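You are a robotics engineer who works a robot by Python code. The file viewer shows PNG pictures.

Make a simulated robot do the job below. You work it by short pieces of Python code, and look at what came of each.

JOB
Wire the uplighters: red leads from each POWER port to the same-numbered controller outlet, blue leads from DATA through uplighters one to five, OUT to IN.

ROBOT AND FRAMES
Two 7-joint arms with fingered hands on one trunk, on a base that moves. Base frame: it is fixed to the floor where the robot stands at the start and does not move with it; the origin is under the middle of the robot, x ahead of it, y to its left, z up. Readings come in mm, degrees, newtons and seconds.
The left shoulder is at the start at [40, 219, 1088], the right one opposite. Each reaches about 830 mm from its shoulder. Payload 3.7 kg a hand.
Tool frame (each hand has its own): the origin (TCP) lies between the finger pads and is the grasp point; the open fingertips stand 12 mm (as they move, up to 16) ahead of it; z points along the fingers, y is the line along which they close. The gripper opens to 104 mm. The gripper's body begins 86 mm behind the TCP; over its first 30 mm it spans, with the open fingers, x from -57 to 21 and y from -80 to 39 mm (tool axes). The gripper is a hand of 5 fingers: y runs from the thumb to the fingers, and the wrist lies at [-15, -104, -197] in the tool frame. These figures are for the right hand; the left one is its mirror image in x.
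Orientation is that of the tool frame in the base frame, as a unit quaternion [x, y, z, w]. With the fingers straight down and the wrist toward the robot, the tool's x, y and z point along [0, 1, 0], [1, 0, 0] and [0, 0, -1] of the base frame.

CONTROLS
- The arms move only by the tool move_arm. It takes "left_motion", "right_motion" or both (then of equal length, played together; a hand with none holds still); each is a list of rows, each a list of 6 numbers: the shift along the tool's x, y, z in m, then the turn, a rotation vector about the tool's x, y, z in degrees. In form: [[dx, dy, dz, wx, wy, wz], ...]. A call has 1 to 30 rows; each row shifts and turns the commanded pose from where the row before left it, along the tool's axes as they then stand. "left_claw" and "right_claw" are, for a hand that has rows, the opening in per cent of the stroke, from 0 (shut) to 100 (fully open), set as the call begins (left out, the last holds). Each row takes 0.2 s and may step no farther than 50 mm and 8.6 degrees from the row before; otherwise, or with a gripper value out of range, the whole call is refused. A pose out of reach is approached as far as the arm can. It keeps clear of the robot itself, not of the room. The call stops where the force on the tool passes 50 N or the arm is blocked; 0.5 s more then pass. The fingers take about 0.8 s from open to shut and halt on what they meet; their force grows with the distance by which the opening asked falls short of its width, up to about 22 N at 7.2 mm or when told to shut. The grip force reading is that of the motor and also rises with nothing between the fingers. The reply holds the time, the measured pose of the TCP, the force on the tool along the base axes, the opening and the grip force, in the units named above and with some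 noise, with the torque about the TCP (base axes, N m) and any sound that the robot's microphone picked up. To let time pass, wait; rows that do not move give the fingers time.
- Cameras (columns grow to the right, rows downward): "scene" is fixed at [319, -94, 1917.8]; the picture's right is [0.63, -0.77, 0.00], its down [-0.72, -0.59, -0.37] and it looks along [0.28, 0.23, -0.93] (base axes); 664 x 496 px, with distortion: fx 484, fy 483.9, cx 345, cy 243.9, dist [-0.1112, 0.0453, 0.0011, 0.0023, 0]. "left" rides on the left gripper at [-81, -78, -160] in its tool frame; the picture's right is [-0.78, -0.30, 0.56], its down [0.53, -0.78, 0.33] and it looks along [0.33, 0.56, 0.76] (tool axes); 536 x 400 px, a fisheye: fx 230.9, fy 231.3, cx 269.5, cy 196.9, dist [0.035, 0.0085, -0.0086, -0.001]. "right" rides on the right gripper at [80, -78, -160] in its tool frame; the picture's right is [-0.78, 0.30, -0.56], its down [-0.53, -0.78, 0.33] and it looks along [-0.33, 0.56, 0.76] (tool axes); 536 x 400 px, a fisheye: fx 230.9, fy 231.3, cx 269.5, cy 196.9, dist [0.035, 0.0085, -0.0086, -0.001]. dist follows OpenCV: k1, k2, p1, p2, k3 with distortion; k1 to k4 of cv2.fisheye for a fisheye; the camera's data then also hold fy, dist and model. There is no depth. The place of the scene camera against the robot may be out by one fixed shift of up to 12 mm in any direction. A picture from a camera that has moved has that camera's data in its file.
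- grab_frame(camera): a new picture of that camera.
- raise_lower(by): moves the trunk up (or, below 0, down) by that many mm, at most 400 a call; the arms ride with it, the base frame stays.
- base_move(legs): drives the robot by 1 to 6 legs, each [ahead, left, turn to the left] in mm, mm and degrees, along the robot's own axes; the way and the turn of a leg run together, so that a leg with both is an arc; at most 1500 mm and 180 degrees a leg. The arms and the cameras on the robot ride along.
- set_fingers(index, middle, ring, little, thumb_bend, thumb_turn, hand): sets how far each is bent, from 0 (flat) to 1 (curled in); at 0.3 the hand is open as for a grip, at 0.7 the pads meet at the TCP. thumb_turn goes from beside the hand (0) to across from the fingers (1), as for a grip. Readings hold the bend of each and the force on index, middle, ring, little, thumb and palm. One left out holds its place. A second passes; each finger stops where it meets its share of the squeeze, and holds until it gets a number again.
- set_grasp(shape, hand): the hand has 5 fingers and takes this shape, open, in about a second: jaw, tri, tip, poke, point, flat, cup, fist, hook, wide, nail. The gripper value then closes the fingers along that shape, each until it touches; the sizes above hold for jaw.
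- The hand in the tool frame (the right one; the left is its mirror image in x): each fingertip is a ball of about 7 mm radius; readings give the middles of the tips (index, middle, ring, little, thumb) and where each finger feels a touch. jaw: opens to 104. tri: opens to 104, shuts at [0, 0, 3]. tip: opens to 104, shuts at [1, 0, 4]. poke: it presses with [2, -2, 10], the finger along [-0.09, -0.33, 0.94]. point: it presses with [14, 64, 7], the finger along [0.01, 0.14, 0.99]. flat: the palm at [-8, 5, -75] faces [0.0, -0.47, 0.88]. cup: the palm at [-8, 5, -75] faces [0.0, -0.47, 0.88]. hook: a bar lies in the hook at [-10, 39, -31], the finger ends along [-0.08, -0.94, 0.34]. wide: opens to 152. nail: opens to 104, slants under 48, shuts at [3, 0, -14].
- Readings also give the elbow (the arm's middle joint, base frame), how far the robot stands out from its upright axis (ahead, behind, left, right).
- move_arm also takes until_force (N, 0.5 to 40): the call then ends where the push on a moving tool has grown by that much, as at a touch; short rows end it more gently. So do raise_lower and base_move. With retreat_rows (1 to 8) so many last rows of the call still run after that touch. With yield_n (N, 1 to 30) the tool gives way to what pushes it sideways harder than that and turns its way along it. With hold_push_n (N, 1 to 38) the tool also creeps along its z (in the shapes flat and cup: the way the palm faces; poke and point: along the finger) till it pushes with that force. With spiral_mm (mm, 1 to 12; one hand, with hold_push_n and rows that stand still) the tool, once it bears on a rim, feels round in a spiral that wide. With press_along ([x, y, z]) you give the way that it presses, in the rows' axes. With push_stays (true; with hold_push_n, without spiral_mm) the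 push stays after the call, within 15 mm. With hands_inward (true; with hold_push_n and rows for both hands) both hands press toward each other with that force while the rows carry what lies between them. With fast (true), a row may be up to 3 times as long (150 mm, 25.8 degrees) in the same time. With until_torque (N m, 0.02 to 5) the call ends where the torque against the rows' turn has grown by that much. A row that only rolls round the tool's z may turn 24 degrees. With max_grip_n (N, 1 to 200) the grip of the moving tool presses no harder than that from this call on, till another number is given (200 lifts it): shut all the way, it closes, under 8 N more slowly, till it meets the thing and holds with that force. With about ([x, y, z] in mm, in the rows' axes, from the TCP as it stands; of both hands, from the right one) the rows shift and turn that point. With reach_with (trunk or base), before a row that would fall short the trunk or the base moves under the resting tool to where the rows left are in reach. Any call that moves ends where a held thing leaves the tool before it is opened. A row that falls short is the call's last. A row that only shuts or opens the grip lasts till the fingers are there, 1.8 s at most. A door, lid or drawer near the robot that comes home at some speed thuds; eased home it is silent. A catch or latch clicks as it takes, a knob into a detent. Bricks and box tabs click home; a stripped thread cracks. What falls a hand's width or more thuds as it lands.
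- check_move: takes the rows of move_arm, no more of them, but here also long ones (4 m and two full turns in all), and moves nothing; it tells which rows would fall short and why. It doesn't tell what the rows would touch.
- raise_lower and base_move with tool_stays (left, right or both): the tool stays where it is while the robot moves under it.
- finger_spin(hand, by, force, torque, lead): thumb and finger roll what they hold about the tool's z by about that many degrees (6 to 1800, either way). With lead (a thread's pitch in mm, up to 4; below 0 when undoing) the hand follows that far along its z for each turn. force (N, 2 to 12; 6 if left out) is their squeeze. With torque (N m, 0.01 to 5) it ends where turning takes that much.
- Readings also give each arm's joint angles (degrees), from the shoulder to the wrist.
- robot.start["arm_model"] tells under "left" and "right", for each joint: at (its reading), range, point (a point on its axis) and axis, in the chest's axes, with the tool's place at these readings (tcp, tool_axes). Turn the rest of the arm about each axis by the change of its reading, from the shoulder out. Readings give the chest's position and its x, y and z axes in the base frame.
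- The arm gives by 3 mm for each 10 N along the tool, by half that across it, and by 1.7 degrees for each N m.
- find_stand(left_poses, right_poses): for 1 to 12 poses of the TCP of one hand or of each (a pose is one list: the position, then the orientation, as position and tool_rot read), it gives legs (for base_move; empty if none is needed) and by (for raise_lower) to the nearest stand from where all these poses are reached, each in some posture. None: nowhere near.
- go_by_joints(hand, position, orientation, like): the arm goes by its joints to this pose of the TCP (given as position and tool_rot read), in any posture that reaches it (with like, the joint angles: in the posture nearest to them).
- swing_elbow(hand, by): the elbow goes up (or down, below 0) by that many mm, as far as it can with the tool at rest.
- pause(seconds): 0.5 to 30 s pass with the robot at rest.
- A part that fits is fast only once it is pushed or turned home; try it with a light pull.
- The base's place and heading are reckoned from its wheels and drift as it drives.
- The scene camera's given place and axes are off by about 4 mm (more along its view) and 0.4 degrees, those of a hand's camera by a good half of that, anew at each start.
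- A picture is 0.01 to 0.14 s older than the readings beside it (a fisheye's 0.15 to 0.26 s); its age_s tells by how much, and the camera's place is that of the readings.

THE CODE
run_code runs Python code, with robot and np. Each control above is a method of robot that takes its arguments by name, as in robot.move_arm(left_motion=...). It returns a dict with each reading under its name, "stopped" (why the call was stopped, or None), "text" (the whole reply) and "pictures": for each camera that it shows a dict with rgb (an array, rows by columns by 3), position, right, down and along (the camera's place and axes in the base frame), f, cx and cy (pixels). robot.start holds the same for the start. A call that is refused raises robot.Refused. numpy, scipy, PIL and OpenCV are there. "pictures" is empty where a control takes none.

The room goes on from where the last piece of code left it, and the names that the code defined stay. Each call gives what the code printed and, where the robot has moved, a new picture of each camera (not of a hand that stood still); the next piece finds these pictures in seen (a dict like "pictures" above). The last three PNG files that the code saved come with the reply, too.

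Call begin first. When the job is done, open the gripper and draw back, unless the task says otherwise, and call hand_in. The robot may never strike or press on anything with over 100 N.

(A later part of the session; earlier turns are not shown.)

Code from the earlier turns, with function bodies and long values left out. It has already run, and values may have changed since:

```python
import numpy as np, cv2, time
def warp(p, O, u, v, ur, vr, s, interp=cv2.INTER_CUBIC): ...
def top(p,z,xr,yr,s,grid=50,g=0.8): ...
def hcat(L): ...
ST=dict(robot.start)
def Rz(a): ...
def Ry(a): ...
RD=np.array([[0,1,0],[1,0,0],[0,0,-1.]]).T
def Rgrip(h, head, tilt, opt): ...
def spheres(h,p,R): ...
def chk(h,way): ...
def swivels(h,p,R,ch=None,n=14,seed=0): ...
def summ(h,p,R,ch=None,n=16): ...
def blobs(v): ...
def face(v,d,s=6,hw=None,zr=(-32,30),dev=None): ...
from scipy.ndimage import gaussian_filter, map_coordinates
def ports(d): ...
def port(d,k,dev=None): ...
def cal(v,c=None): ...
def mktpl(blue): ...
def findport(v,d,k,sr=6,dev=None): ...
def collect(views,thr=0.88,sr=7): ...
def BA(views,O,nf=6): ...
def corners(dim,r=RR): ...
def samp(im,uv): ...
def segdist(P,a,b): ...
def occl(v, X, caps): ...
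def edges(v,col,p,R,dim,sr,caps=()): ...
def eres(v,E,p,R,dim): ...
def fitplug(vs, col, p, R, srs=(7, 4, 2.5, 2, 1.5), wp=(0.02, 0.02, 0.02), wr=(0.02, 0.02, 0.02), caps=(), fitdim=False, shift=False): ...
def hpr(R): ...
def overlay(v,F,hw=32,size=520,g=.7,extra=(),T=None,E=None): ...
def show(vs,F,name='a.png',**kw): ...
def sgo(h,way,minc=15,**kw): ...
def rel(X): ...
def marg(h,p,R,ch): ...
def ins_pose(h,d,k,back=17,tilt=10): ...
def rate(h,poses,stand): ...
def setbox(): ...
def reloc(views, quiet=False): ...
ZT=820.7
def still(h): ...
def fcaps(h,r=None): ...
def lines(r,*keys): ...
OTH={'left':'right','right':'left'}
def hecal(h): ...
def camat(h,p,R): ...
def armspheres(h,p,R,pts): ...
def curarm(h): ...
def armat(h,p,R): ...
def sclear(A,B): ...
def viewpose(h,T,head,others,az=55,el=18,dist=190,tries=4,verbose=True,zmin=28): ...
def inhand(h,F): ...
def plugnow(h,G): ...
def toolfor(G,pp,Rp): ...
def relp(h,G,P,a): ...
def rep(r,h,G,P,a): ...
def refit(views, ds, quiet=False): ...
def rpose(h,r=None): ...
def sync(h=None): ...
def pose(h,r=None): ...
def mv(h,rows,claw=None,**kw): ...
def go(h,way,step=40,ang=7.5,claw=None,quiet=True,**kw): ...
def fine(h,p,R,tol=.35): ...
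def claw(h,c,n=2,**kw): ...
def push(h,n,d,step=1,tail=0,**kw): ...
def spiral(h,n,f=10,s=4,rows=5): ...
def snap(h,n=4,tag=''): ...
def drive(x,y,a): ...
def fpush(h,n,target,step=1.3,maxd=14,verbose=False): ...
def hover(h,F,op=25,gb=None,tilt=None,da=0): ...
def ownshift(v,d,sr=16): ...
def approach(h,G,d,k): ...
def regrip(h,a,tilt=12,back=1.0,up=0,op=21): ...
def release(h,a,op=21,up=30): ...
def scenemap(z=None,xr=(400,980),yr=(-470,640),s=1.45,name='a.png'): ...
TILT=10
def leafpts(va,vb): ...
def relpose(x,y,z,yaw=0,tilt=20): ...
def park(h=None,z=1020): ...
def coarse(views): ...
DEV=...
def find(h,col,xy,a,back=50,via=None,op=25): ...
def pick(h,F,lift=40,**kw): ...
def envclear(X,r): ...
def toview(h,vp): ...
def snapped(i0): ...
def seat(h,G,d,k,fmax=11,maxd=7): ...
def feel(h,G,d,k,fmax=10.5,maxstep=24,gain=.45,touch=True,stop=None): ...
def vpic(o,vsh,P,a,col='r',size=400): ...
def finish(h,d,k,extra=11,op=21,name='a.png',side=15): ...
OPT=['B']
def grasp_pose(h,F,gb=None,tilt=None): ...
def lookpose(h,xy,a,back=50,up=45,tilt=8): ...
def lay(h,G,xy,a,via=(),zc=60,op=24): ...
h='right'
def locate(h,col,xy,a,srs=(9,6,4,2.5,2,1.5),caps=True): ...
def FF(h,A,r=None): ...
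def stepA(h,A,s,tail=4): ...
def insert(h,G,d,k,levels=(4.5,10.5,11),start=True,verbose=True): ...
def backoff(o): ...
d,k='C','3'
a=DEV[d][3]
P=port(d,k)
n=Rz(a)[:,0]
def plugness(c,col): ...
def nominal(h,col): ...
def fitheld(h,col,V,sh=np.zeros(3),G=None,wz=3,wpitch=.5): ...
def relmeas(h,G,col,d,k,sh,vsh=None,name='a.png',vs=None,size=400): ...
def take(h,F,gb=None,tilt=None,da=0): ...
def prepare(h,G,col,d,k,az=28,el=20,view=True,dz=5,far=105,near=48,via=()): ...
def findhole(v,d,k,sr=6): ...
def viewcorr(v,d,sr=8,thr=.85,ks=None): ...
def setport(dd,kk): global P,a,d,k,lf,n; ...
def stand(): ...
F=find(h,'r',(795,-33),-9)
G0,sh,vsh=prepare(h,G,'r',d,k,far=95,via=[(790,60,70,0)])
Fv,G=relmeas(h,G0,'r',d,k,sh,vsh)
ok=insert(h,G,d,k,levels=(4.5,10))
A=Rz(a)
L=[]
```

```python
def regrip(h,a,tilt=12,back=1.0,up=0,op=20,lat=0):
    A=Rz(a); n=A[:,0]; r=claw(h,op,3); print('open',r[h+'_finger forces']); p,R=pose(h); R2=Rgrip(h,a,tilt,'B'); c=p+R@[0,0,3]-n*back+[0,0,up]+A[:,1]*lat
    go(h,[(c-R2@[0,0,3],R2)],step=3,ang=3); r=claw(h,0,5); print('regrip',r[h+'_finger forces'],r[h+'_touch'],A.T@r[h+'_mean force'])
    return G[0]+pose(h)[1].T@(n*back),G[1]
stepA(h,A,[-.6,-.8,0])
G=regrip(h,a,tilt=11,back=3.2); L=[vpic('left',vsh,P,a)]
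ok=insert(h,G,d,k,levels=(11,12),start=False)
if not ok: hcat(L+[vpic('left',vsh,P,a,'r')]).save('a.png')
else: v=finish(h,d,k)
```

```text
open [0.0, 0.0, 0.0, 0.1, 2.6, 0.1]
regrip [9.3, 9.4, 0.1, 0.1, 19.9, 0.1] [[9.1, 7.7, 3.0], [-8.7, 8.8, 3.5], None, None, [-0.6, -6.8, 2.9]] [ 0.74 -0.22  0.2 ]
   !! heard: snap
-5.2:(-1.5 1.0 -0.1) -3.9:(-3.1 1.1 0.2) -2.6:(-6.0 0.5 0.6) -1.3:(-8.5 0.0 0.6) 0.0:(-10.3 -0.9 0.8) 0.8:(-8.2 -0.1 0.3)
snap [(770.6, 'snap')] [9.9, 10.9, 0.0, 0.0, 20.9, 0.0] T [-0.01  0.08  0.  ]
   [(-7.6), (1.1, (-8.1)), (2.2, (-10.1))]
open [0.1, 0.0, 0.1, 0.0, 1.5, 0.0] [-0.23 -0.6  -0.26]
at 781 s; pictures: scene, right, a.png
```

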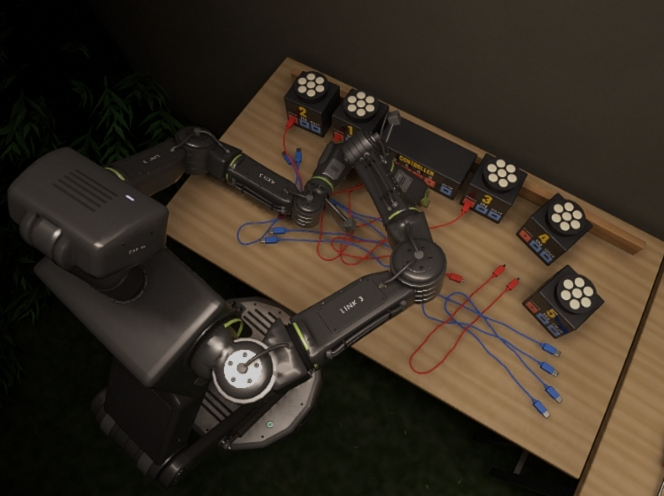

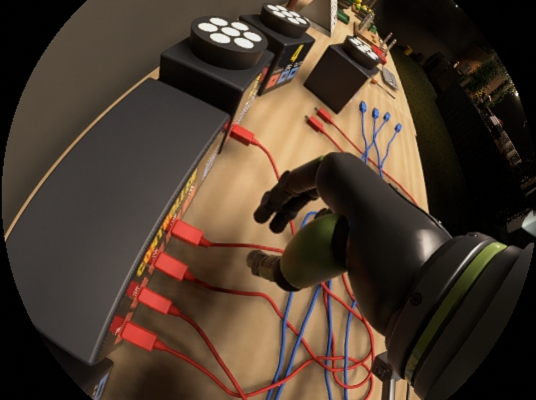

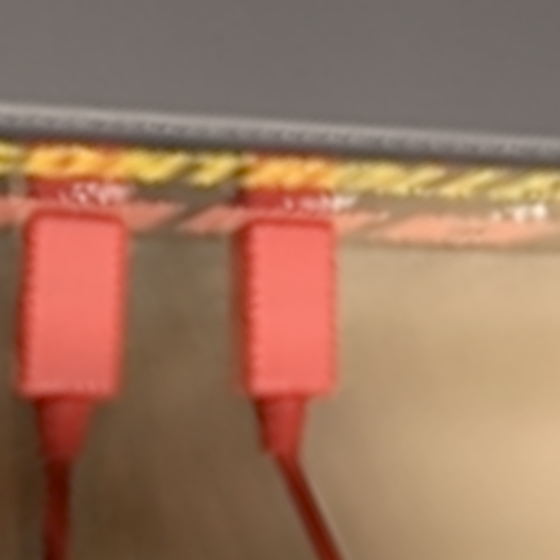

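```python
backoff('left'); park('left',1000)
GB=16.5
p,R=pose(h); sgo(h,[([780,20,930],Rgrip(h,30,10,'B'))])
OPT[0]='A'
F=find(h,'r',(752,-78),-75,via=[([770,-60,930],Rz(0)@RD)]); assert F['ok']
G=pick(h,F,lift=30)
lay(h,G,(800,-65),5,zc=35)
OPT[0]='B'
v=cal(snap(h,4)); top(v,826,(650,920),(-200,100),2).save('b.png')
```

```text
plug [751.55 -75.12 826.81] -72.3 [(57, 64)] 0.28
plug [751.24 -76.14 826.8 ] -72.4 [(42, 63)] 0.1
touch z 832.5 aim 832.7 [0.0, 0.1, 0.1, 0.0, 0.6, 0.0]
grip w 9.8 [10.0, 10.2, 0.1, 0.0, 20.1, 0.0] [[9.6, 8.0, 2.9], [-7.6, 7.0, 2.8], None, None, [0.1, -7.0, 3.0]]
lifted [9.8, 10.2, 0.0, 0.0, 20.0, 0.0] [-0.2, -0.3, 0.2]
laid at z 832.6 833.2
at 807 s; pictures: scene, right, left, a.png, b.png
```

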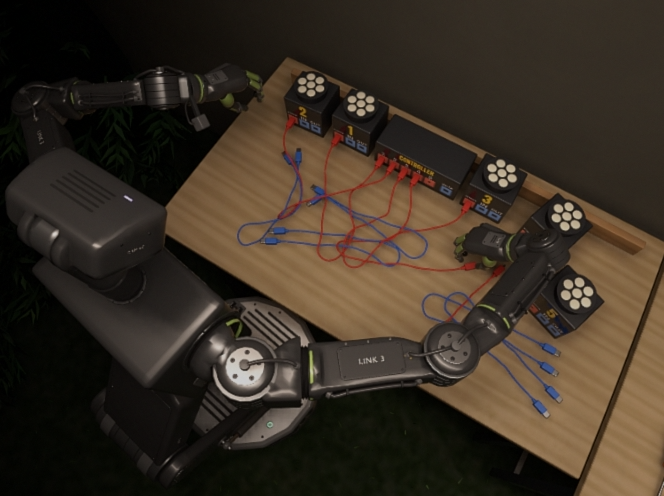

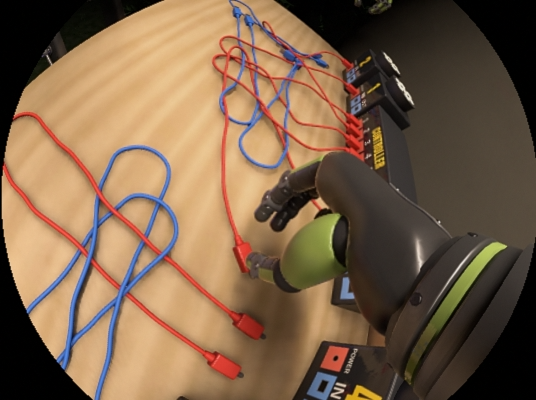

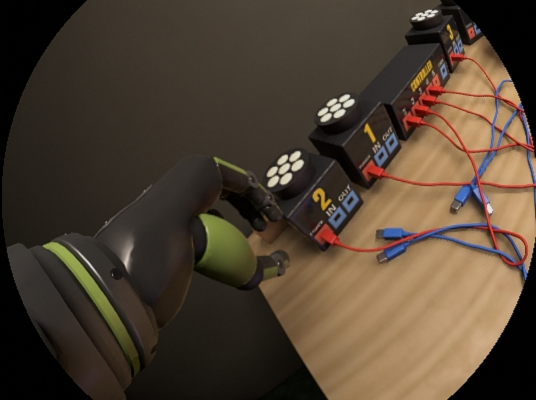

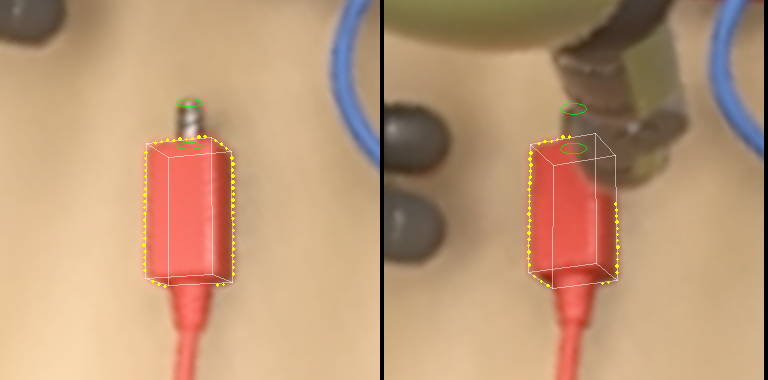

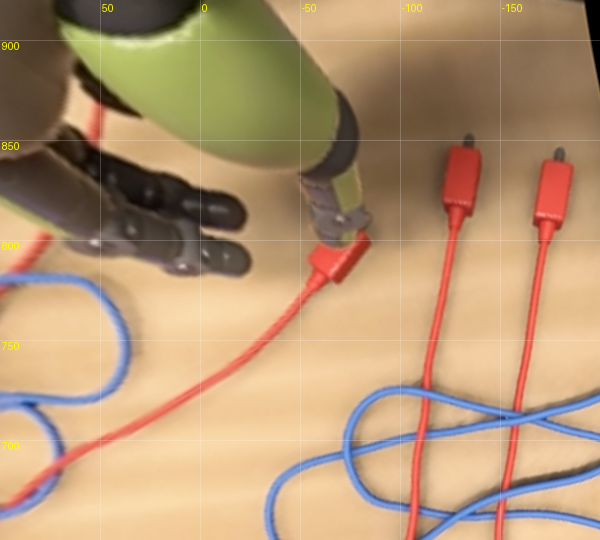

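```python
PS=[([790,-68,832],Rgrip('right',hh,10,'B')) for hh in(-42,-30)]+[ins_pose('right','4','P'),ins_pose('right','5','P'),([826,-130,832],Rgrip('right',-10,10,'B')),ins_pose('right','C','5')]
for st in [(290,220,0,1150),(290,220,-12,1150),(280,290,-5,1150),(300,150,0,1150),(300,150,-15,1150),(290,220,-5,1200),(290,220,10,1150)]: print(st,rate('right',PS,st))
```

```text
(290, 220, 0, 1150) [-99, -99, 26, 24, 19, 18]
(290, 220, -12, 1150) [2, 8, 5, 27, 25, 6]
(280, 290, -5, 1150) [3, 9, 18, 28, 30, 22]
(300, 150, 0, 1150) [-99, -99, 21, 14, 11, 14]
(300, 150, -15, 1150) [-99, 3, -7, 21, 20, -99]
(290, 220, -5, 1200) [-99, 2, 21, 23, 21, 16]
(290, 220, 10, 1150) [-99, -99, 24, 20, 15, 17]
at 807 s; pictures: none, as the robot has not moved
```

```python
for st in [(285,270,-3,1150),(290,220,0,1150)]:
    ch=(np.array([st[0],st[1],st[3]],float),Rz(st[2])); print(st)
    for p,R in PS[:1]+PS[2:]+[([750,-330,832],Rgrip('right',-80,10,'B')),([620,-380,832],Rgrip('right',-100,10,'B'))]: print(np.round(p),summ('right',p,R,ch,20))
```

```text
(285, 270, -3, 1150)
[790 -68 832]  | m  3 [47, -19, 28, 68, 106, 108, -77] e[551, 131, 959] | m  2 [77, 30, -91, 68, 66, -113, 170] e[580, -110, 1085]
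[ 909. -128.  858.]  | m 31 [89, 22, -116, 44, -108, 83, -52] e[606, -71, 1136] | m 29 [87, 23, -110, 44, 67, -86, 127] e[604, -75, 1128]
[ 770. -233.  858.]  | m 22 [82, 59, -97, 86, -128, 93, -46] e[478, -221, 1122] | m 26 [90, 58, -109, 86, 57, -89, 137] e[484, -219, 1144]
[ 826 -130  832]  | m 23 [85, 40, -106, 76, -121, 92, -38] e[555, -155, 1123] | m 27 [90, 39, -115, 76, 64, -88, 144] e[561, -149, 1143]
[881. 128. 858.]  | m 24 [91, 5, -115, 62, -109, 90, -38] e[629, 23, 1150] | m 20 [87, 6, -107, 62, 64, -94, 140] e[627, 15, 1130]
[ 750 -330  832]  | none | none
[ 620 -380  832]  | m 24 [83, 23, 113, 37, 43, 91, -44] e[584, -110, 1107] | none
(290, 220, 0, 1150)
[790 -68 832]  | m  2 [43, -21, 23, 74, 107, 113, -75] e[548, 106, 946] | none
[ 909. -128.  858.]  | m 28 [92, 25, -118, 54, -106, 87, -43] e[624, -117, 1149] | m 26 [90, 25, -115, 54, 71, -88, 137] e[623, -120, 1143]
[ 770. -233.  858.]  | m 20 [90, 59, -109, 94, -122, 94, -35] e[506, -264, 1144] | m 24 [99, 57, -122, 94, 62, -90, 147] e[514, -258, 1169]
[ 826 -130  832]  | m 19 [86, 40, -108, 83, -119, 95, -30] e[582, -191, 1127] | m 18 [94, 37, -121, 83, 69, -89, 153] e[591, -179, 1159]
[881. 128. 858.]  | m 19 [89, 3, -110, 60, -111, 95, -35] e[646, 3, 1137] | m 16 [85, 4, -104, 60, 62, -99, 143] e[645, -2, 1121]
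[ 750 -330  832]  | m 24 [81, 10, 106, 36, 48, 90, -48] e[633, -74, 1098] | m  2 [71, 43, -74, 36, 59, -113, 163] e[562, -203, 1076]
[ 620 -380  832]  | m 31 [85, 13, 110, 60, 47, 83, -51] e[632, -90, 1118] | none
at 807 s; pictures: none, as the robot has not moved
```

```python
p,R=pose(h); sgo(h,[(p+[-30,0,70],R),([760,-60,960],Rz(20)@Ry(-10)@RD)]); park('right',1000)
drive(283,262,-3); vv=[snap('left'),snap('right')]; coarse(vv); reloc(vv,quiet=True)
sgo(h,[([790,-90,930],Rz(-5)@Ry(-30)@RD)]); v1=snap(h); sgo(h,[([740,-230,940],Rz(-20)@Ry(-30)@RD)]); v2=snap(h)
refit([v1,v2,vv[1]],'C345')
top(cal(v1),826,(650,920),(-200,100),2).save('a.png')
```

```text
base [279.8, 259.1, -3.0] None
coarse 16 [32.1  3.  -3.   0.5]
C 4 [ 0.75 -2.45 -0.26 -0.09] [894.97 170.38 853.78   8.65]
C 4 [ 0.28  0.08 -0.19 -0.03] [895.26 170.46 853.58   8.61]
3 6 [-1.61 -0.65  1.91  0.35] [919.31 -12.23 855.95   8.84]
3 6 [-0.76 -0.08  0.67  0.08] [918.55 -12.31 856.62   8.91]
4 5 [-0.52  0.27  2.06  0.24] [ 921.96 -164.49  856.09  -10.69]
4 4 [-0.18  0.35  0.33 -0.67] [ 921.78 -164.14  856.42  -11.36]
5 6 [0.25 1.6  1.97 0.4 ] [ 783.63 -268.83  856.    -11.5 ]
5 6 [-0.37  0.55  0.55  0.09] [ 783.26 -268.27  856.55  -11.41]
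at 818 s; pictures: scene, right, left, a.png
```

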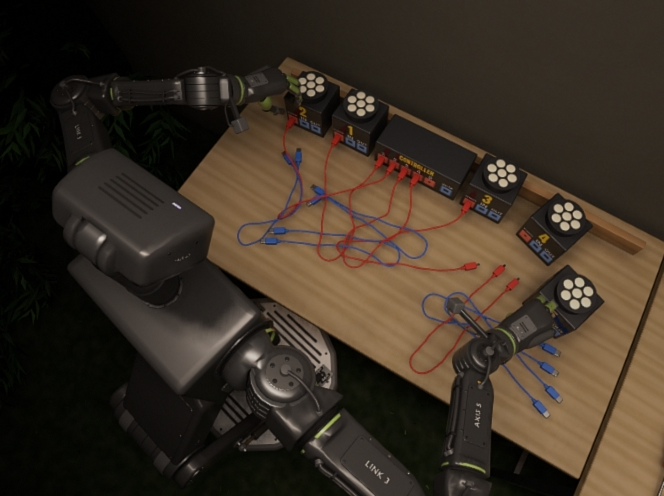

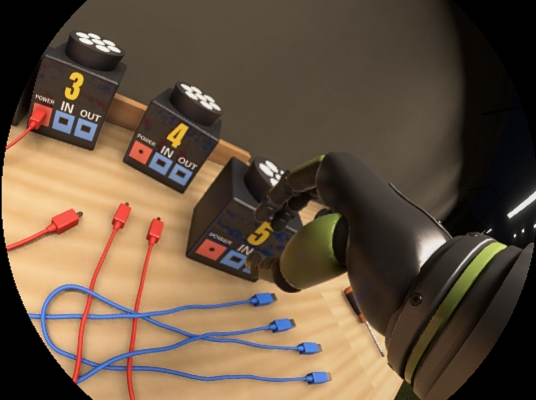

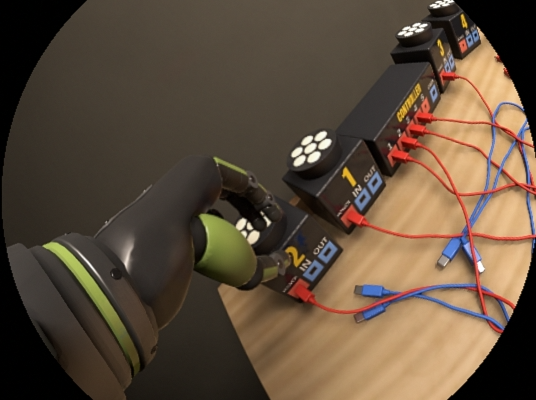

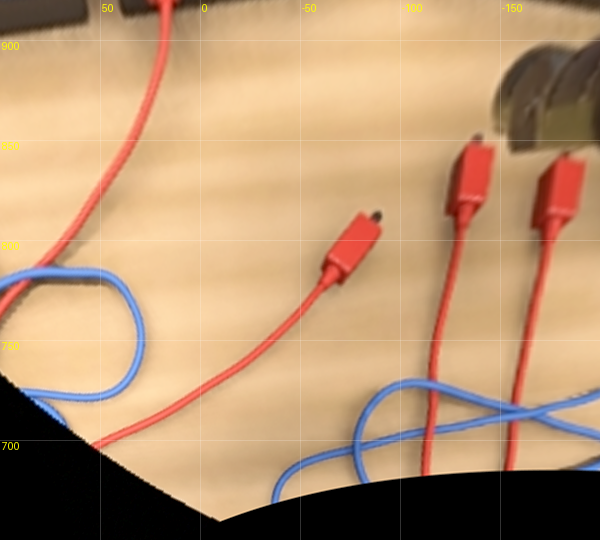

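```python
for dd in DEV: DEV[dd][2]=854.3
lib18=r'''
def find2(h,col,xy,a,ah,op=31,via=None,back=48):
    # the hand keeps heading ah, askew to the plug
    w=lookpose(h,xy,ah,back=back,tilt=10); sgo(h,(via or [])+[(w[0]+[0,0,50],w[1]),w],minc=3)
    Fa=locate(h,col,xy,a); aa=hpr(Fa['R'])[0]; c=Fa['p']-Rz(aa)[:,0]*14
    p,R=grasp_pose(h,dict(Fa,p=c+Rz(ah)[:,0]*14,R=Rz(ah))); claw(h,op,1); sgo(h,[(p+[0,0,23],R)],minc=3); fine(h,p+[0,0,23],R)
    F=locate(h,col,Fa['p'],aa,srs=(5,4,2.5,2,1.5)); ab=hpr(F['R'])[0]; da=(ab-aa+180)%360-180
    hcat([overlay(Fa['v'],Fa,E=Fa['Es'][0],size=300,hw=38),overlay(F['v'],F,E=F['Es'][0],size=300,hw=38)]).save('b.png')
    F['ok']=np.linalg.norm(F['p']-Fa['p'])<4 and abs(da)<5 and Fa['n'][0][0]>30
    F['R']=Rz(aa+da*.4); F['da']=(ah-aa-da*.4+180)%360-180; return F
'''
exec(lib18); open('lib18.py','w').write(lib18)
F=find2(h,'r',(808,-85),-38,-22,op=29,via=[([740,-150,960],Rgrip(h,30,10,'B'))]); assert F['ok']
G=pick(h,F,da=F['da'],lift=40)
setport('4','P')
G0,sh,vsh=prepare(h,G,'r',d,k,far=105,az=25)
Fv,G=relmeas(h,G0,'r',d,k,sh,vsh); print(G[0])
```

```text
plug [803.99 -82.29 826.8 ] -38.4 [(55, 62)] 0.37
plug [805.72 -83.41 826.8 ] -38.0 [(47, 63)] 0.16
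touch z 833.7 aim 832.6 [0.0, 0.2, 0.0, 0.0, 0.1, 0.0]
grip w 10.3 [9.4, 9.8, 0.1, 0.0, 18.9, 0.0] [[7.9, 7.0, 2.7], [-8.8, 3.3, 3.9], None, None, [-1.6, -9.7, 1.8]]
lifted [9.3, 9.4, 0.0, 0.0, 18.7, 0.0] [0.2, -0.2, -1.3]
  cam shift [-0.38  2.24 -1.25] [('P', 0.95), ('I', 0.93), ('O', 0.89)] res 0.32
F [-0.9, 0.2, -0.8] [9.2, 10.3, 0.1, 0.0, 19.7, 0.0]
  scores [(13, -4.2), (12, -4.2), (12, -0.3), (10, -1.3), (10, 0.4)]
own d [-1.63 -0.57 -0.01] [-4.29 -0.12 -0.04] [(21, 69)]
view [858.17  67.42 869.47] {'J': 20, 'D': 245, 'az': 15, 'el': 19, 'uv': array([412.,  79.]), 'ec': 28, 'sc': 35, 'ws': 552, 'x': array([ 12.,  34., -15.])}
no port seen
no port seen
no port seen
no port seen
  scores [(32, 3.3), (31, 3.3), (28, 2.5), (27, 2.6), (27, -0.0)]
hpr [ 3.38 -1.07  0.05] [(20, 69), (32, 60)] 0.31 REL [-57.44   3.77   1.6 ]
[ 5.74 -6.17  7.05]
at 841 s; pictures: scene, right, left, b.png, a.png
```

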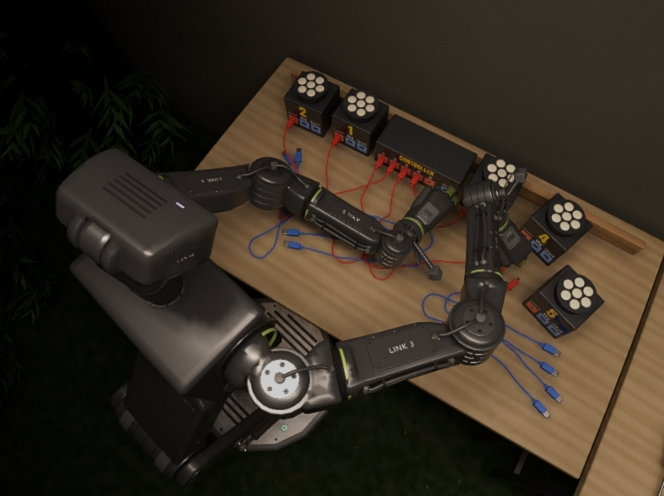

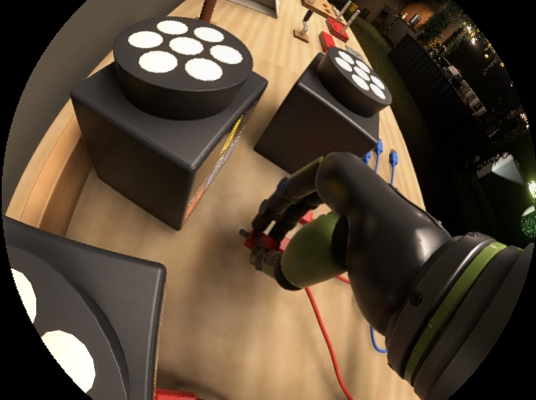

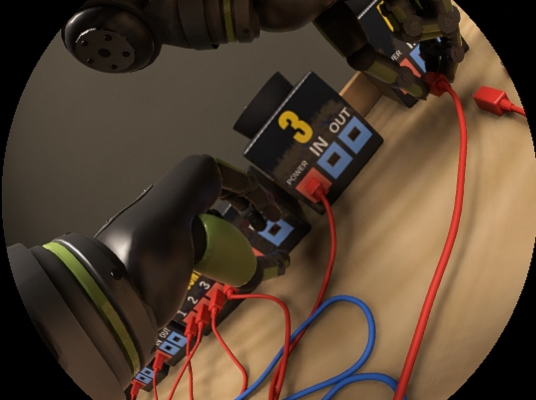

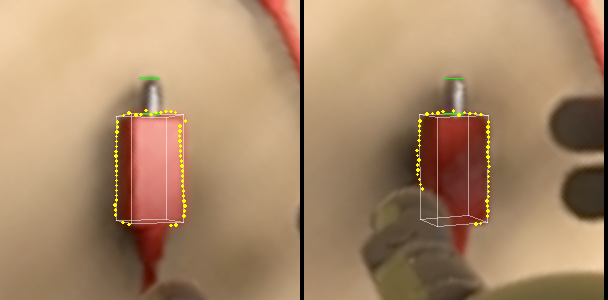

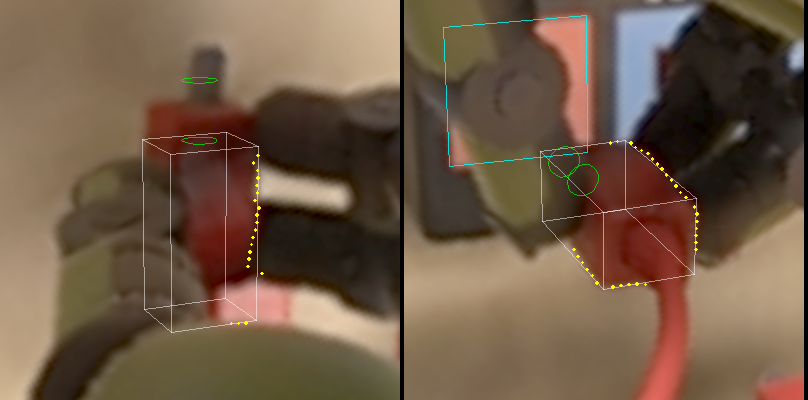

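```python
Gn=nominal(h,'r'); G=(Gn[0]-Gn[1][:,0]*4.5,Gn[1])
w=toolfor(G,np.array([882,-105,ZT+6.1]),Rz(-13)); up=np.array([0,0,1.])
sgo(h,[(w[0]+up*25,w[1]),(w[0]+up*6,w[1])],minc=2,step=10)
r=go(h,[(w[0]-up*3,w[1])],step=1,until_force=1.2); print(r['right_position'],w[0])
claw(h,21,3); push(h,up,1.0); push(h,-Rz(-13)[:,0],5,2,tail=2)
F=locate(h,'r',(882,-105),-15,srs=(6,4,2.5,2,1.5)); overlay(F['v'],F,E=F['Es'][0],size=420).save('a.png')
print(grasp_pose(h,F)[0]-pose(h)[0])
```

```text
[868.8, -102.2, 832.4] [ 868.45 -101.87  833.1 ]
plug [ 879.28 -105.71  826.8 ] -32.2 [(48, 69)] 0.63
[ 0.6   4.08 -2.51]
at 848 s; pictures: scene, right, a.png
```

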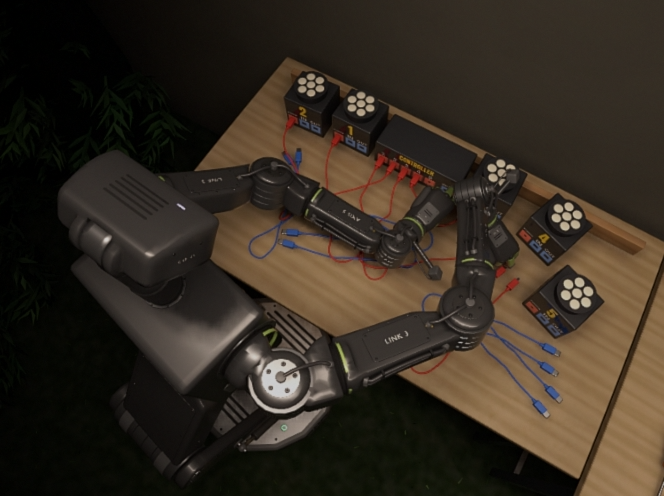

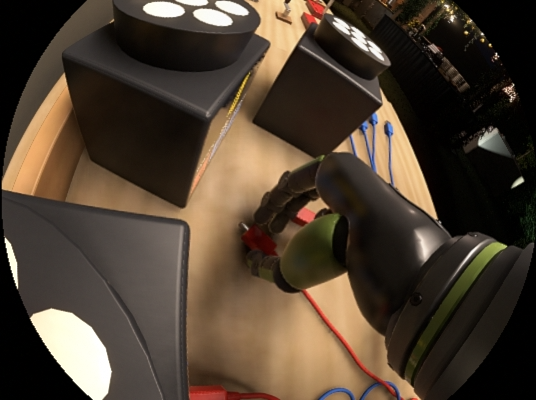

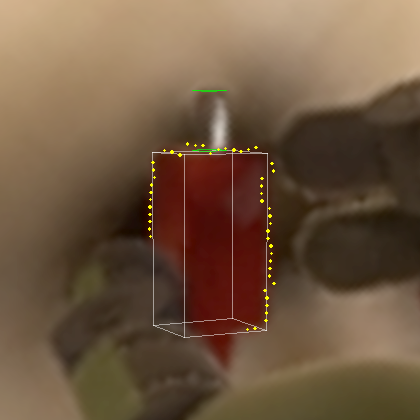

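```python
A=Rz(-13); p,R=pose(h); R=Rgrip(h,-20,10,'B'); go(h,[(p+A@[-3.5,2.5,0],R)],step=3)
r=go(h,[(pose(h)[0]-up*4,R)],step=1,until_force=1.2); r=claw(h,0,5); print(r['right_finger forces'],r['right_touch'])
push(h,up,32,8,tail=2)
v=cal(snap(h,8)); F=fitheld(h,'r',[v]); G=inhand(h,F); print(G[0],F['n']); overlay(v,F,E=F['Es'][0],size=400).save('a.png')
```

```text
[9.8, 10.5, 0.0, 0.1, 20.2, 0.0] [[7.9, 8.4, 4.7], [-6.9, 6.4, 4.9], None, None, [0.2, -8.1, 2.6]]
  scores [(28, -6.2), (28, -6.0), (28, -6.1), (28, -6.0), (16, -5.4)]
[17.52  3.04  9.5 ] [(37, 68)]
at 853 s; pictures: scene, right, a.png
```

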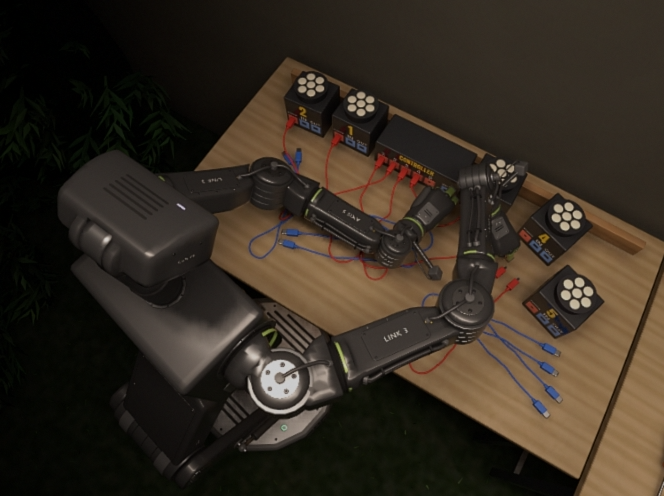

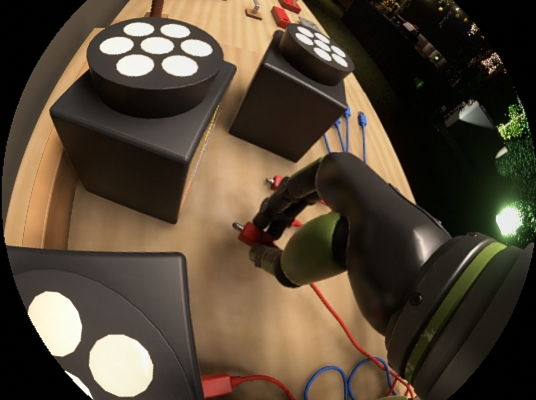

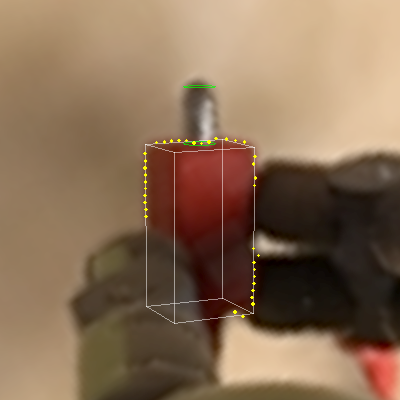

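```python
lib18+=r'''
def findface(v,d,k0,sr=4):
    # shift of the port frames near k0, from their straight edges alone
    a=DEV[d][3]; u=-Rz(a)[:,1]; S=5; su=0; sv=0; N=2*sr*S+1
    for k in ports(d):
        if abs(ports(d)[k]-ports(d)[k0])>70: continue
        P=port(d,k); im=warp(v,P,u,[0,0,-1],(-14-sr-1,14+sr+1),(-12-sr-1,16+sr+1),S).astype(np.float32)
        ch=np.maximum(im[...,2]-0.5*im[...,0] if k in 'IOD' else im[...,0]-0.5*im[...,2],0); ch=gaussian_filter(ch,1.5)
        gy,gx=np.gradient(ch); o=(sr+1)*S; W=28*S
        px=np.maximum(gx-abs(gy),0)[o+8:o+W-8].sum(0); nx=np.maximum(-gx-abs(gy),0)[o+8:o+W-8].sum(0)
        py=np.maximum(gy-abs(gx),0)[:,o+8:o+W-8].sum(1); ny=np.maximum(-gy-abs(gx),0)[:,o+8:o+W-8].sum(1)
        su=su+px[S:S+N]+nx[S+W:S+W+N]; sv=sv+py[S:S+N]+ny[S+W:S+W+N]
    du=gaussian_filter(su,1.5).argmax()/S-sr+.5/S; dv=gaussian_filter(sv,1.5).argmax()/S-sr+.5/S
    s=-(u*du-np.array([0,0,dv])); w=port(d,k0)-v['position']; w/=np.linalg.norm(w)
    return s-w*(s@w)
_relmeas=relmeas if not hasattr(relmeas,'w2') else _relmeas
def relmeas(h,G,col,d,k,sh,view=True,**kw):
    vl=cal(snap(h,8)); vr=vsh=None
    if view: vr=cal(snap(OTH[h],6)); vsh=findface(vr,d,k); print('vsh',vsh)
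    return _relmeas(h,G,col,d,k,sh,vsh,vs=(vl,vr),**kw)
relmeas.w2=True
def vpic(o,d,k,col='r',size=400):
    vr=cal(snap(o,6)); vr['position']=vr['position']+findface(vr,d,k); P=port(d,k); a=DEV[d][3]
    sq=[P+Rz(a)@[0,y,z] for y,z in((14,12),(-14,12),(-14,-16),(14,-16),(14,12))]
    return overlay(vr,dict(p=P,R=Rz(a),col=col),size=size,g=.5,hw=26,extra=[sq])
'''
exec(lib18); open('lib18.py','w').write(lib18)
w=toolfor(G,P-n*48-sh,Rz(a)); go(h,[w],step=15); fine(h,*w)
Fv,G=relmeas(h,G,'r',d,k,sh); print(G[0])
```

```text
vsh [ 0.64  1.53 -0.2 ]
  scores [(43, -0.7), (42, -0.9), (42, -1.0), (42, -0.8), (42, -1.0)]
hpr [-0.63 -1.94 -0.62] [(41, 68), (24, 56)] 0.27 REL [-49.09   1.31   0.51]
[15.75 -0.76 10.15]
at 854 s; pictures: scene, right, a.png
```

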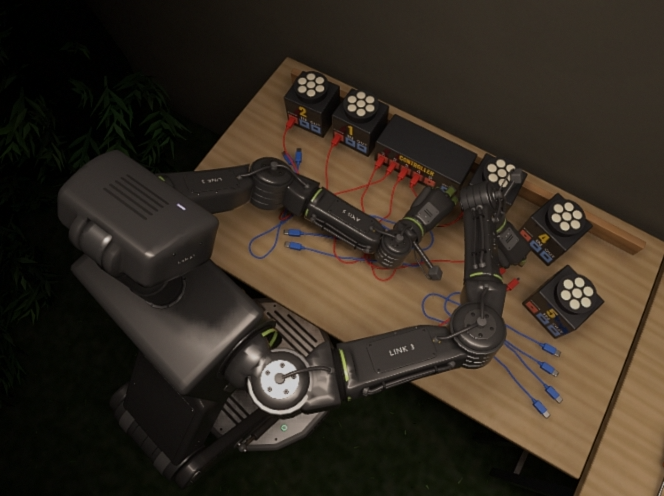

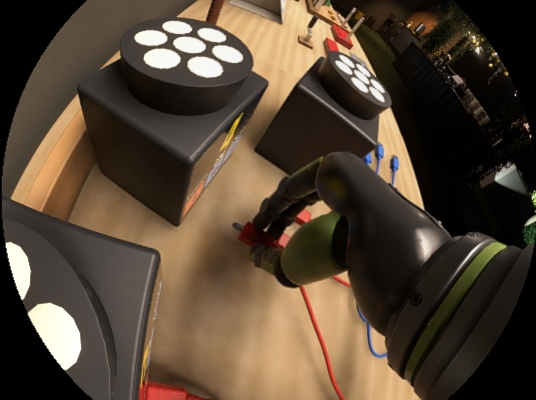

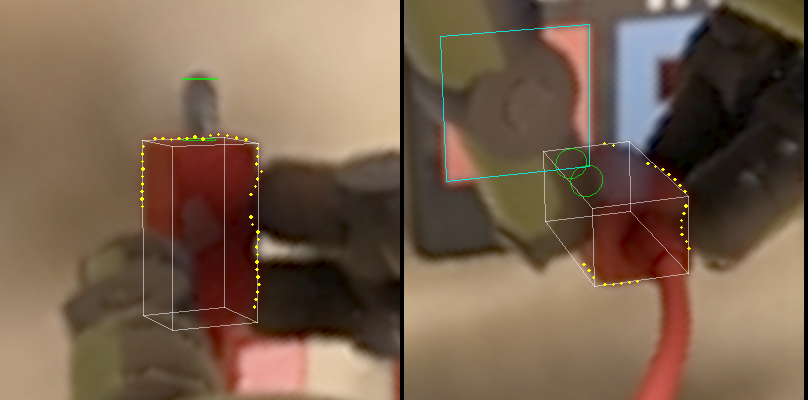

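```python
ok=insert(h,G,d,k,levels=(4.5,10.5,11.5))
if not ok: vpic('left',d,k).save('a.png')
else: v=finish(h,d,k,extra=10)
```

```text
-10.4:(-4.8 -1.8 -1.2) RELAX -12.6:(-1.4 -2.4 -1.6) -13.1:(-0.2 -2.1 -2.1) -13.1,-1.3,-1.6:(-0.2 -1.1 -0.6) -13.1,-2.1,-2.0:(1.0 -0.4 0.0) 
 -11.8:(-3.1 -1.2 0.1) -10.5:(-4.6 -2.0 0.3) -9.2:(-6.3 -2.2 1.1) -7.9:(-9.4 -2.0 1.5) -7.1:(-9.7 -2.0 0.9) -6.3:(-12.4 -2.3 1.3) RELAX -9.3:(-6.3 -2.9 1.0) -12.3:(-1.7 -2.3 0.5) -13.0:(0.4 -2.5 -0.2) -13.0,-3.6,-2.2:(0.1 -0.9 -0.3) -13.0,-4.2,-2.4:(0.5 -0.5 -0.6) -13.0,-4.5,-2.8:(0.1 0.3 0.6) 
 -11.7:(-1.9 -0.2 0.3) -10.4:(-4.4 -0.8 0.1) -9.1:(-7.9 -1.3 0.2) -7.8:(-8.3 -1.7 0.2) -6.5:(-11.3 -2.9 0.4) -5.7:(-12.1 -3.0 0.9)
snap [] [10.9, 17.7, 0.0, 0.0, 23.0, 0.0] T [ 0.02  0.05 -0.06]
at 887 s; pictures: scene, right, a.png
```

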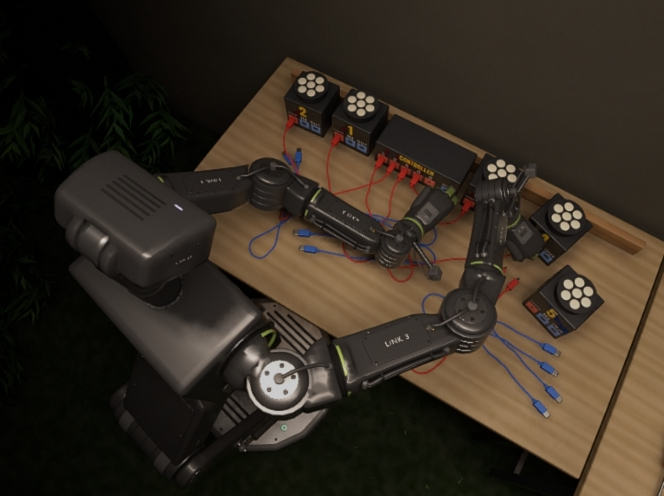

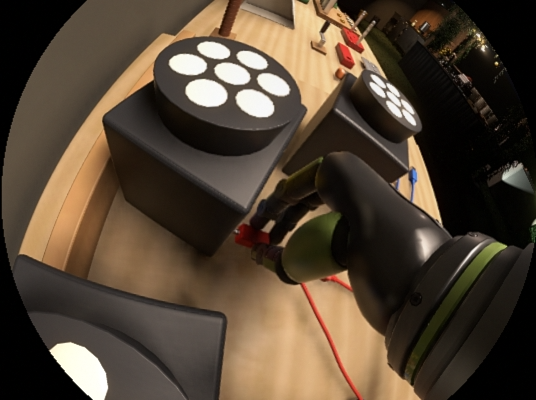

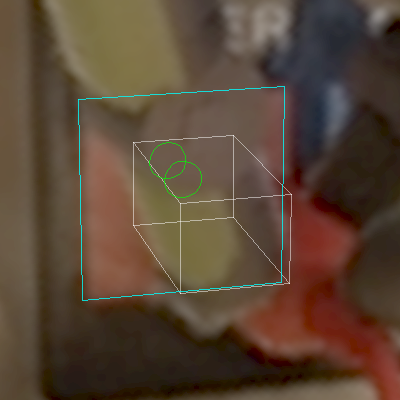

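```python
A=Rz(a); r,dd,f=fpush(h,n,-1,verbose=True); print(FF(h,A),ST['right_touch'],relp(h,G,P,a))
v=cal(snap(h,8)); v['position']=v['position']+sh; pp,Rp=plugnow(h,G)
sq=[P+Rz(a)@[0,y,z] for y,z in((14,12),(-14,12),(-14,-16),(14,-16),(14,12))]
vr=cal(snap('left',6)); vr['position']=vr['position']+findface(vr,d,k)
hcat([overlay(v,dict(p=pp,R=Rp,col='r'),extra=[sq],size=600,hw=40,g=.55),overlay(vr,dict(p=pp,R=Rp,col='r'),extra=[sq],size=600,hw=40,g=.55)]).save('a.png')
```

```text
[(-12.6), (2.6, (-8.9)), (5.2, (-2.1)), (5.7, (-1.7)), (6.2, (-1.8)), (6.7, (0.3))]
[ 0.14 -2.12 -0.73] [[10.3, 7.8, 4.6], [-7.7, 4.2, 8.1], None, None, [1.0, -7.3, 3.9]] [-13.66  -5.53  -3.84]
at 893 s; pictures: scene, a.png
```

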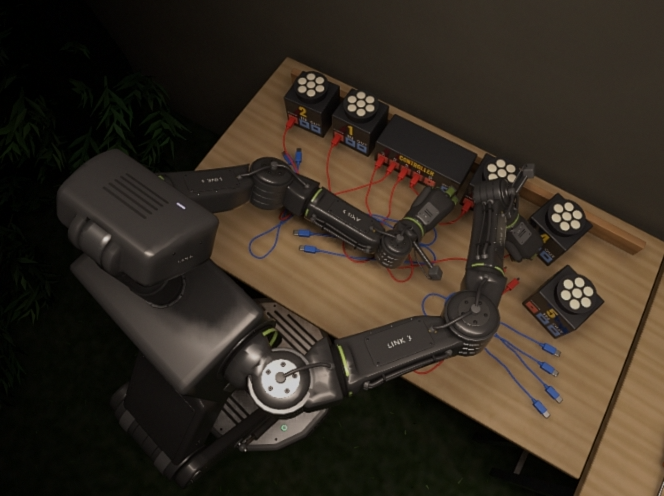

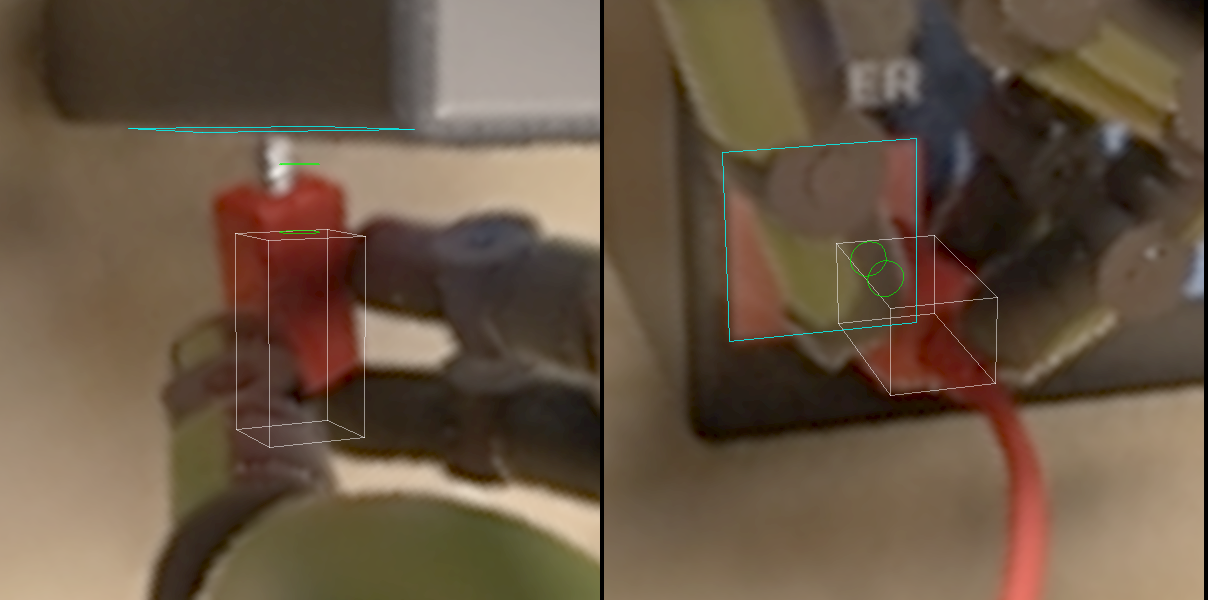

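```python
push(h,-n,22,3); p,R=pose(h)
w=(np.array([858,-97,832.8]),Rgrip(h,-13,10,'B'))
sgo(h,[(w[0]+up*25,w[1]),(w[0]+up*9,w[1])],minc=2,step=10)
r=go(h,[(w[0]-up*3,w[1])],step=1,until_force=1.2); print(r['right_position'],r['right_finger forces'])
claw(h,24,3); push(h,up,30,8); push(h,-n,25,10,tail=2)
Fa=locate(h,'r',(880,-100),-20); Fb=locate(h,'q',Fa['p'],hpr(Fa['R'])[0])
hcat([overlay(f['v'],f,E=f['Es'][0],size=400) for f in(Fa,Fb)]).save('a.png')
```

```text
[859.9, -95.5, 839.4] [11.0, 11.5, 0.0, 0.0, 21.3, 0.0]
plug [ 884.53 -102.27  826.81] -15.7 [(54, 61)] 0.36
plug [ 884.83 -100.94  827.9 ] -15.1 [(42, 59)] 0.31
at 902 s; pictures: scene, right, a.png
```

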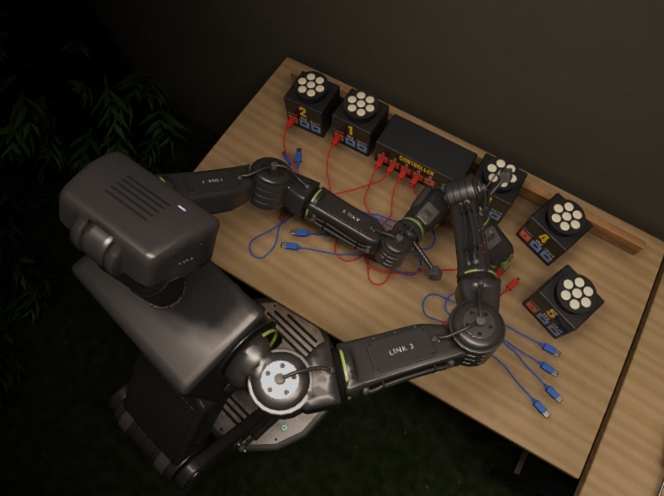

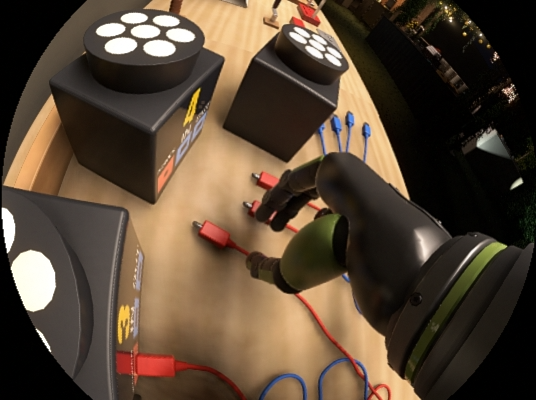

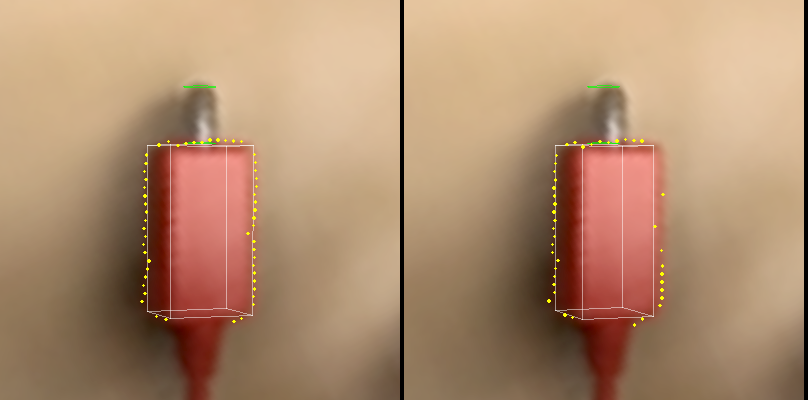

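```python
GB=15.0
lib18+=r'''
def Lgrip(G): return round(float((G[0]-[0,0,3.5])@G[1][:,0]),1)
def nominal(h,col):
    t=TILT if OPT[0]=='B' else 0; Rt=Rgrip(h,0,t,OPT[0]); z=6.4 if col in 'rb' else 5.4
    return np.array([0,0,z])+Rt.T@[GB+.8,0,0],Rt.T
def plugin(h,G,d,k,col,lv=10.5,extra=10.5):
    a=DEV[d][3]; n=Rz(a)[:,0]
    ok=insert(h,G,d,k,levels=(4.5,lv))
    if not ok:
        x=relp(h,G,port(d,k),a)[0]; print('depth',x.round(1))
        if x>-1.0:
            fpush(h,n,-.8); G=regrip(h,a,G,back=3.0); ok=insert(h,G,d,k,levels=(11,12),start=False)
    if ok: finish(h,d,k,extra=extra)
    else: vpic(OTH[h],d,k,col).save('a.png')
    return ok,G
def regrip(h,a,G,tilt=11,back=3.0,up=0,op=20,lat=0):
    A=Rz(a); n=A[:,0]; r=claw(h,op,3); print('open',r[h+'_finger forces']); p,R=pose(h); R2=Rgrip(h,a,tilt,'B'); c=p+R@[0,0,3]-n*back+[0,0,up]+A[:,1]*lat
    go(h,[(c-R2@[0,0,3],R2)],step=3,ang=3); r=claw(h,0,5); print('regrip',r[h+'_finger forces'],r[h+'_touch'],A.T@r[h+'_mean force'])
    return G[0]+pose(h)[1].T@(n*back),G[1]
'''
exec(lib18); open('lib18.py','w').write(lib18)
F=hover(h,Fa); F['R']=Rz(-15.7)
G=pick(h,F,lift=33)
w=toolfor(G,P-n*48-sh,Rz(a)); go(h,[w],step=15); fine(h,*w)
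Fv,G=relmeas(h,G,'r',d,k,sh); print(Lgrip((G[0]-pose(h)[1].T@sh,G[1])))
```

```text
plug [ 883.52 -102.19  826.8 ] -14.2 [(42, 63)] 0.35
touch z 835.5 aim 832.6 [0.0, 0.0, 0.0, 0.0, 0.0, 0.0]
grip w 11.2 [9.4, 9.4, 0.0, 0.0, 18.7, 0.0] [[9.5, 7.3, 3.2], [-8.4, 7.2, 3.1], None, None, [0.6, -7.7, 1.6]]
lifted [9.4, 9.3, 0.1, 0.0, 18.8, 0.0] [0.1, 0.4, 0.0]
vsh [ 0.17  0.89 -0.7 ]
  scores [(46, -0.5), (46, -0.8), (46, -0.5), (45, -0.8), (45, -0.6)]
hpr [-0.48 -0.2  -0.24] [(38, 67), (27, 58)] 0.28 REL [-49.13  -0.08  -0.29]
15.1
at 917 s; pictures: scene, right, a.png
```

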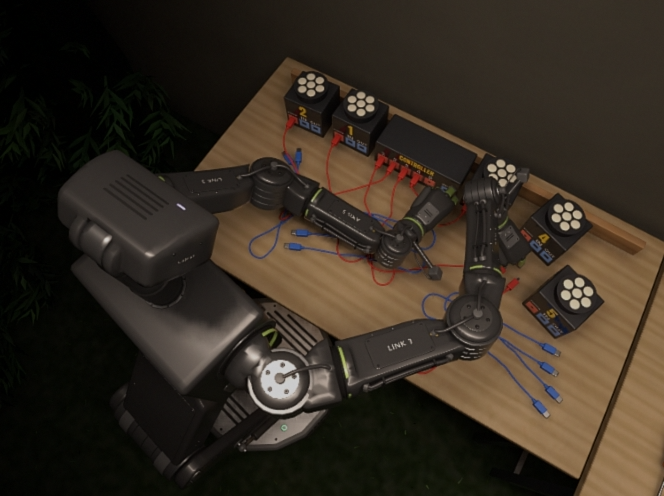

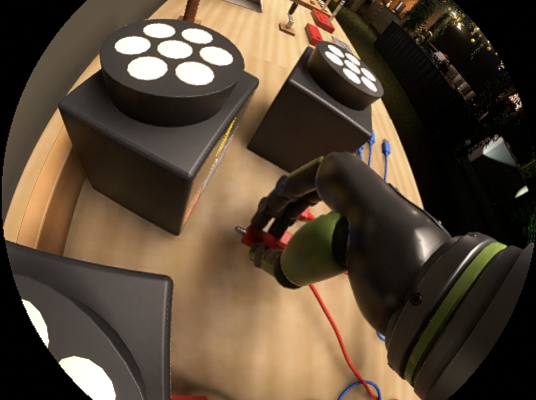

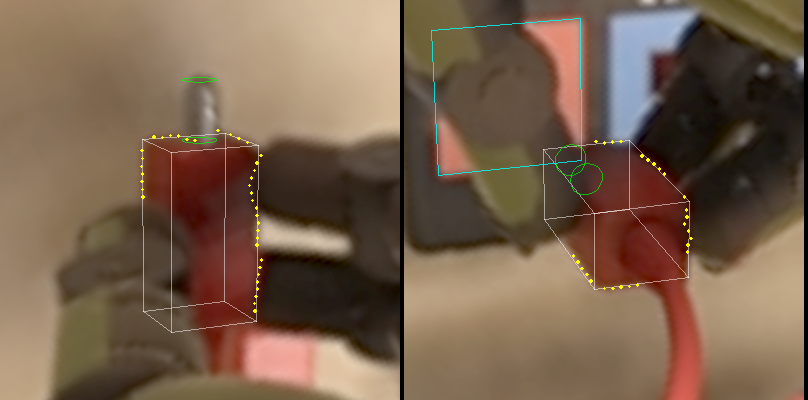

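```python
ok,G=plugin(h,G,d,k,'r',lv=10,extra=10)
```

```text
-10.0:(-0.2 0.3 -0.1) -8.7:(-1.0 0.5 -0.7) -7.4:(-2.5 -0.4 -1.1) -6.6:(-3.3 -0.8 -0.6) -5.8:(-4.3 -0.7 -0.6) -5.0:(-4.5 -1.1 -0.4) -4.2:(-4.7 -0.6 -0.5) RELAX -6.4:(-1.6 -1.3 -1.2) -7.0:(-1.1 -1.4 -0.9) -7.4:(-0.7 -1.3 -1.4) -7.4,-1.1,-0.7:(-0.3 -0.2 -0.2) 
 -6.1:(-1.9 0.2 -0.0) -4.8:(-4.5 0.0 0.1) -3.5:(-6.2 -0.3 0.3) -2.2:(-7.2 -0.7 1.0) -0.9:(-7.5 0.5 0.3) 0.4:(-8.8 0.2 1.0) 1.2:(-10.7 0.1 1.8)
snap [] [10.8, 9.2, 0.0, 0.0, 21.0, 0.0] T [-0.02  0.01 -0.01]
depth -1.2
at 944 s; pictures: scene, right, a.png
```

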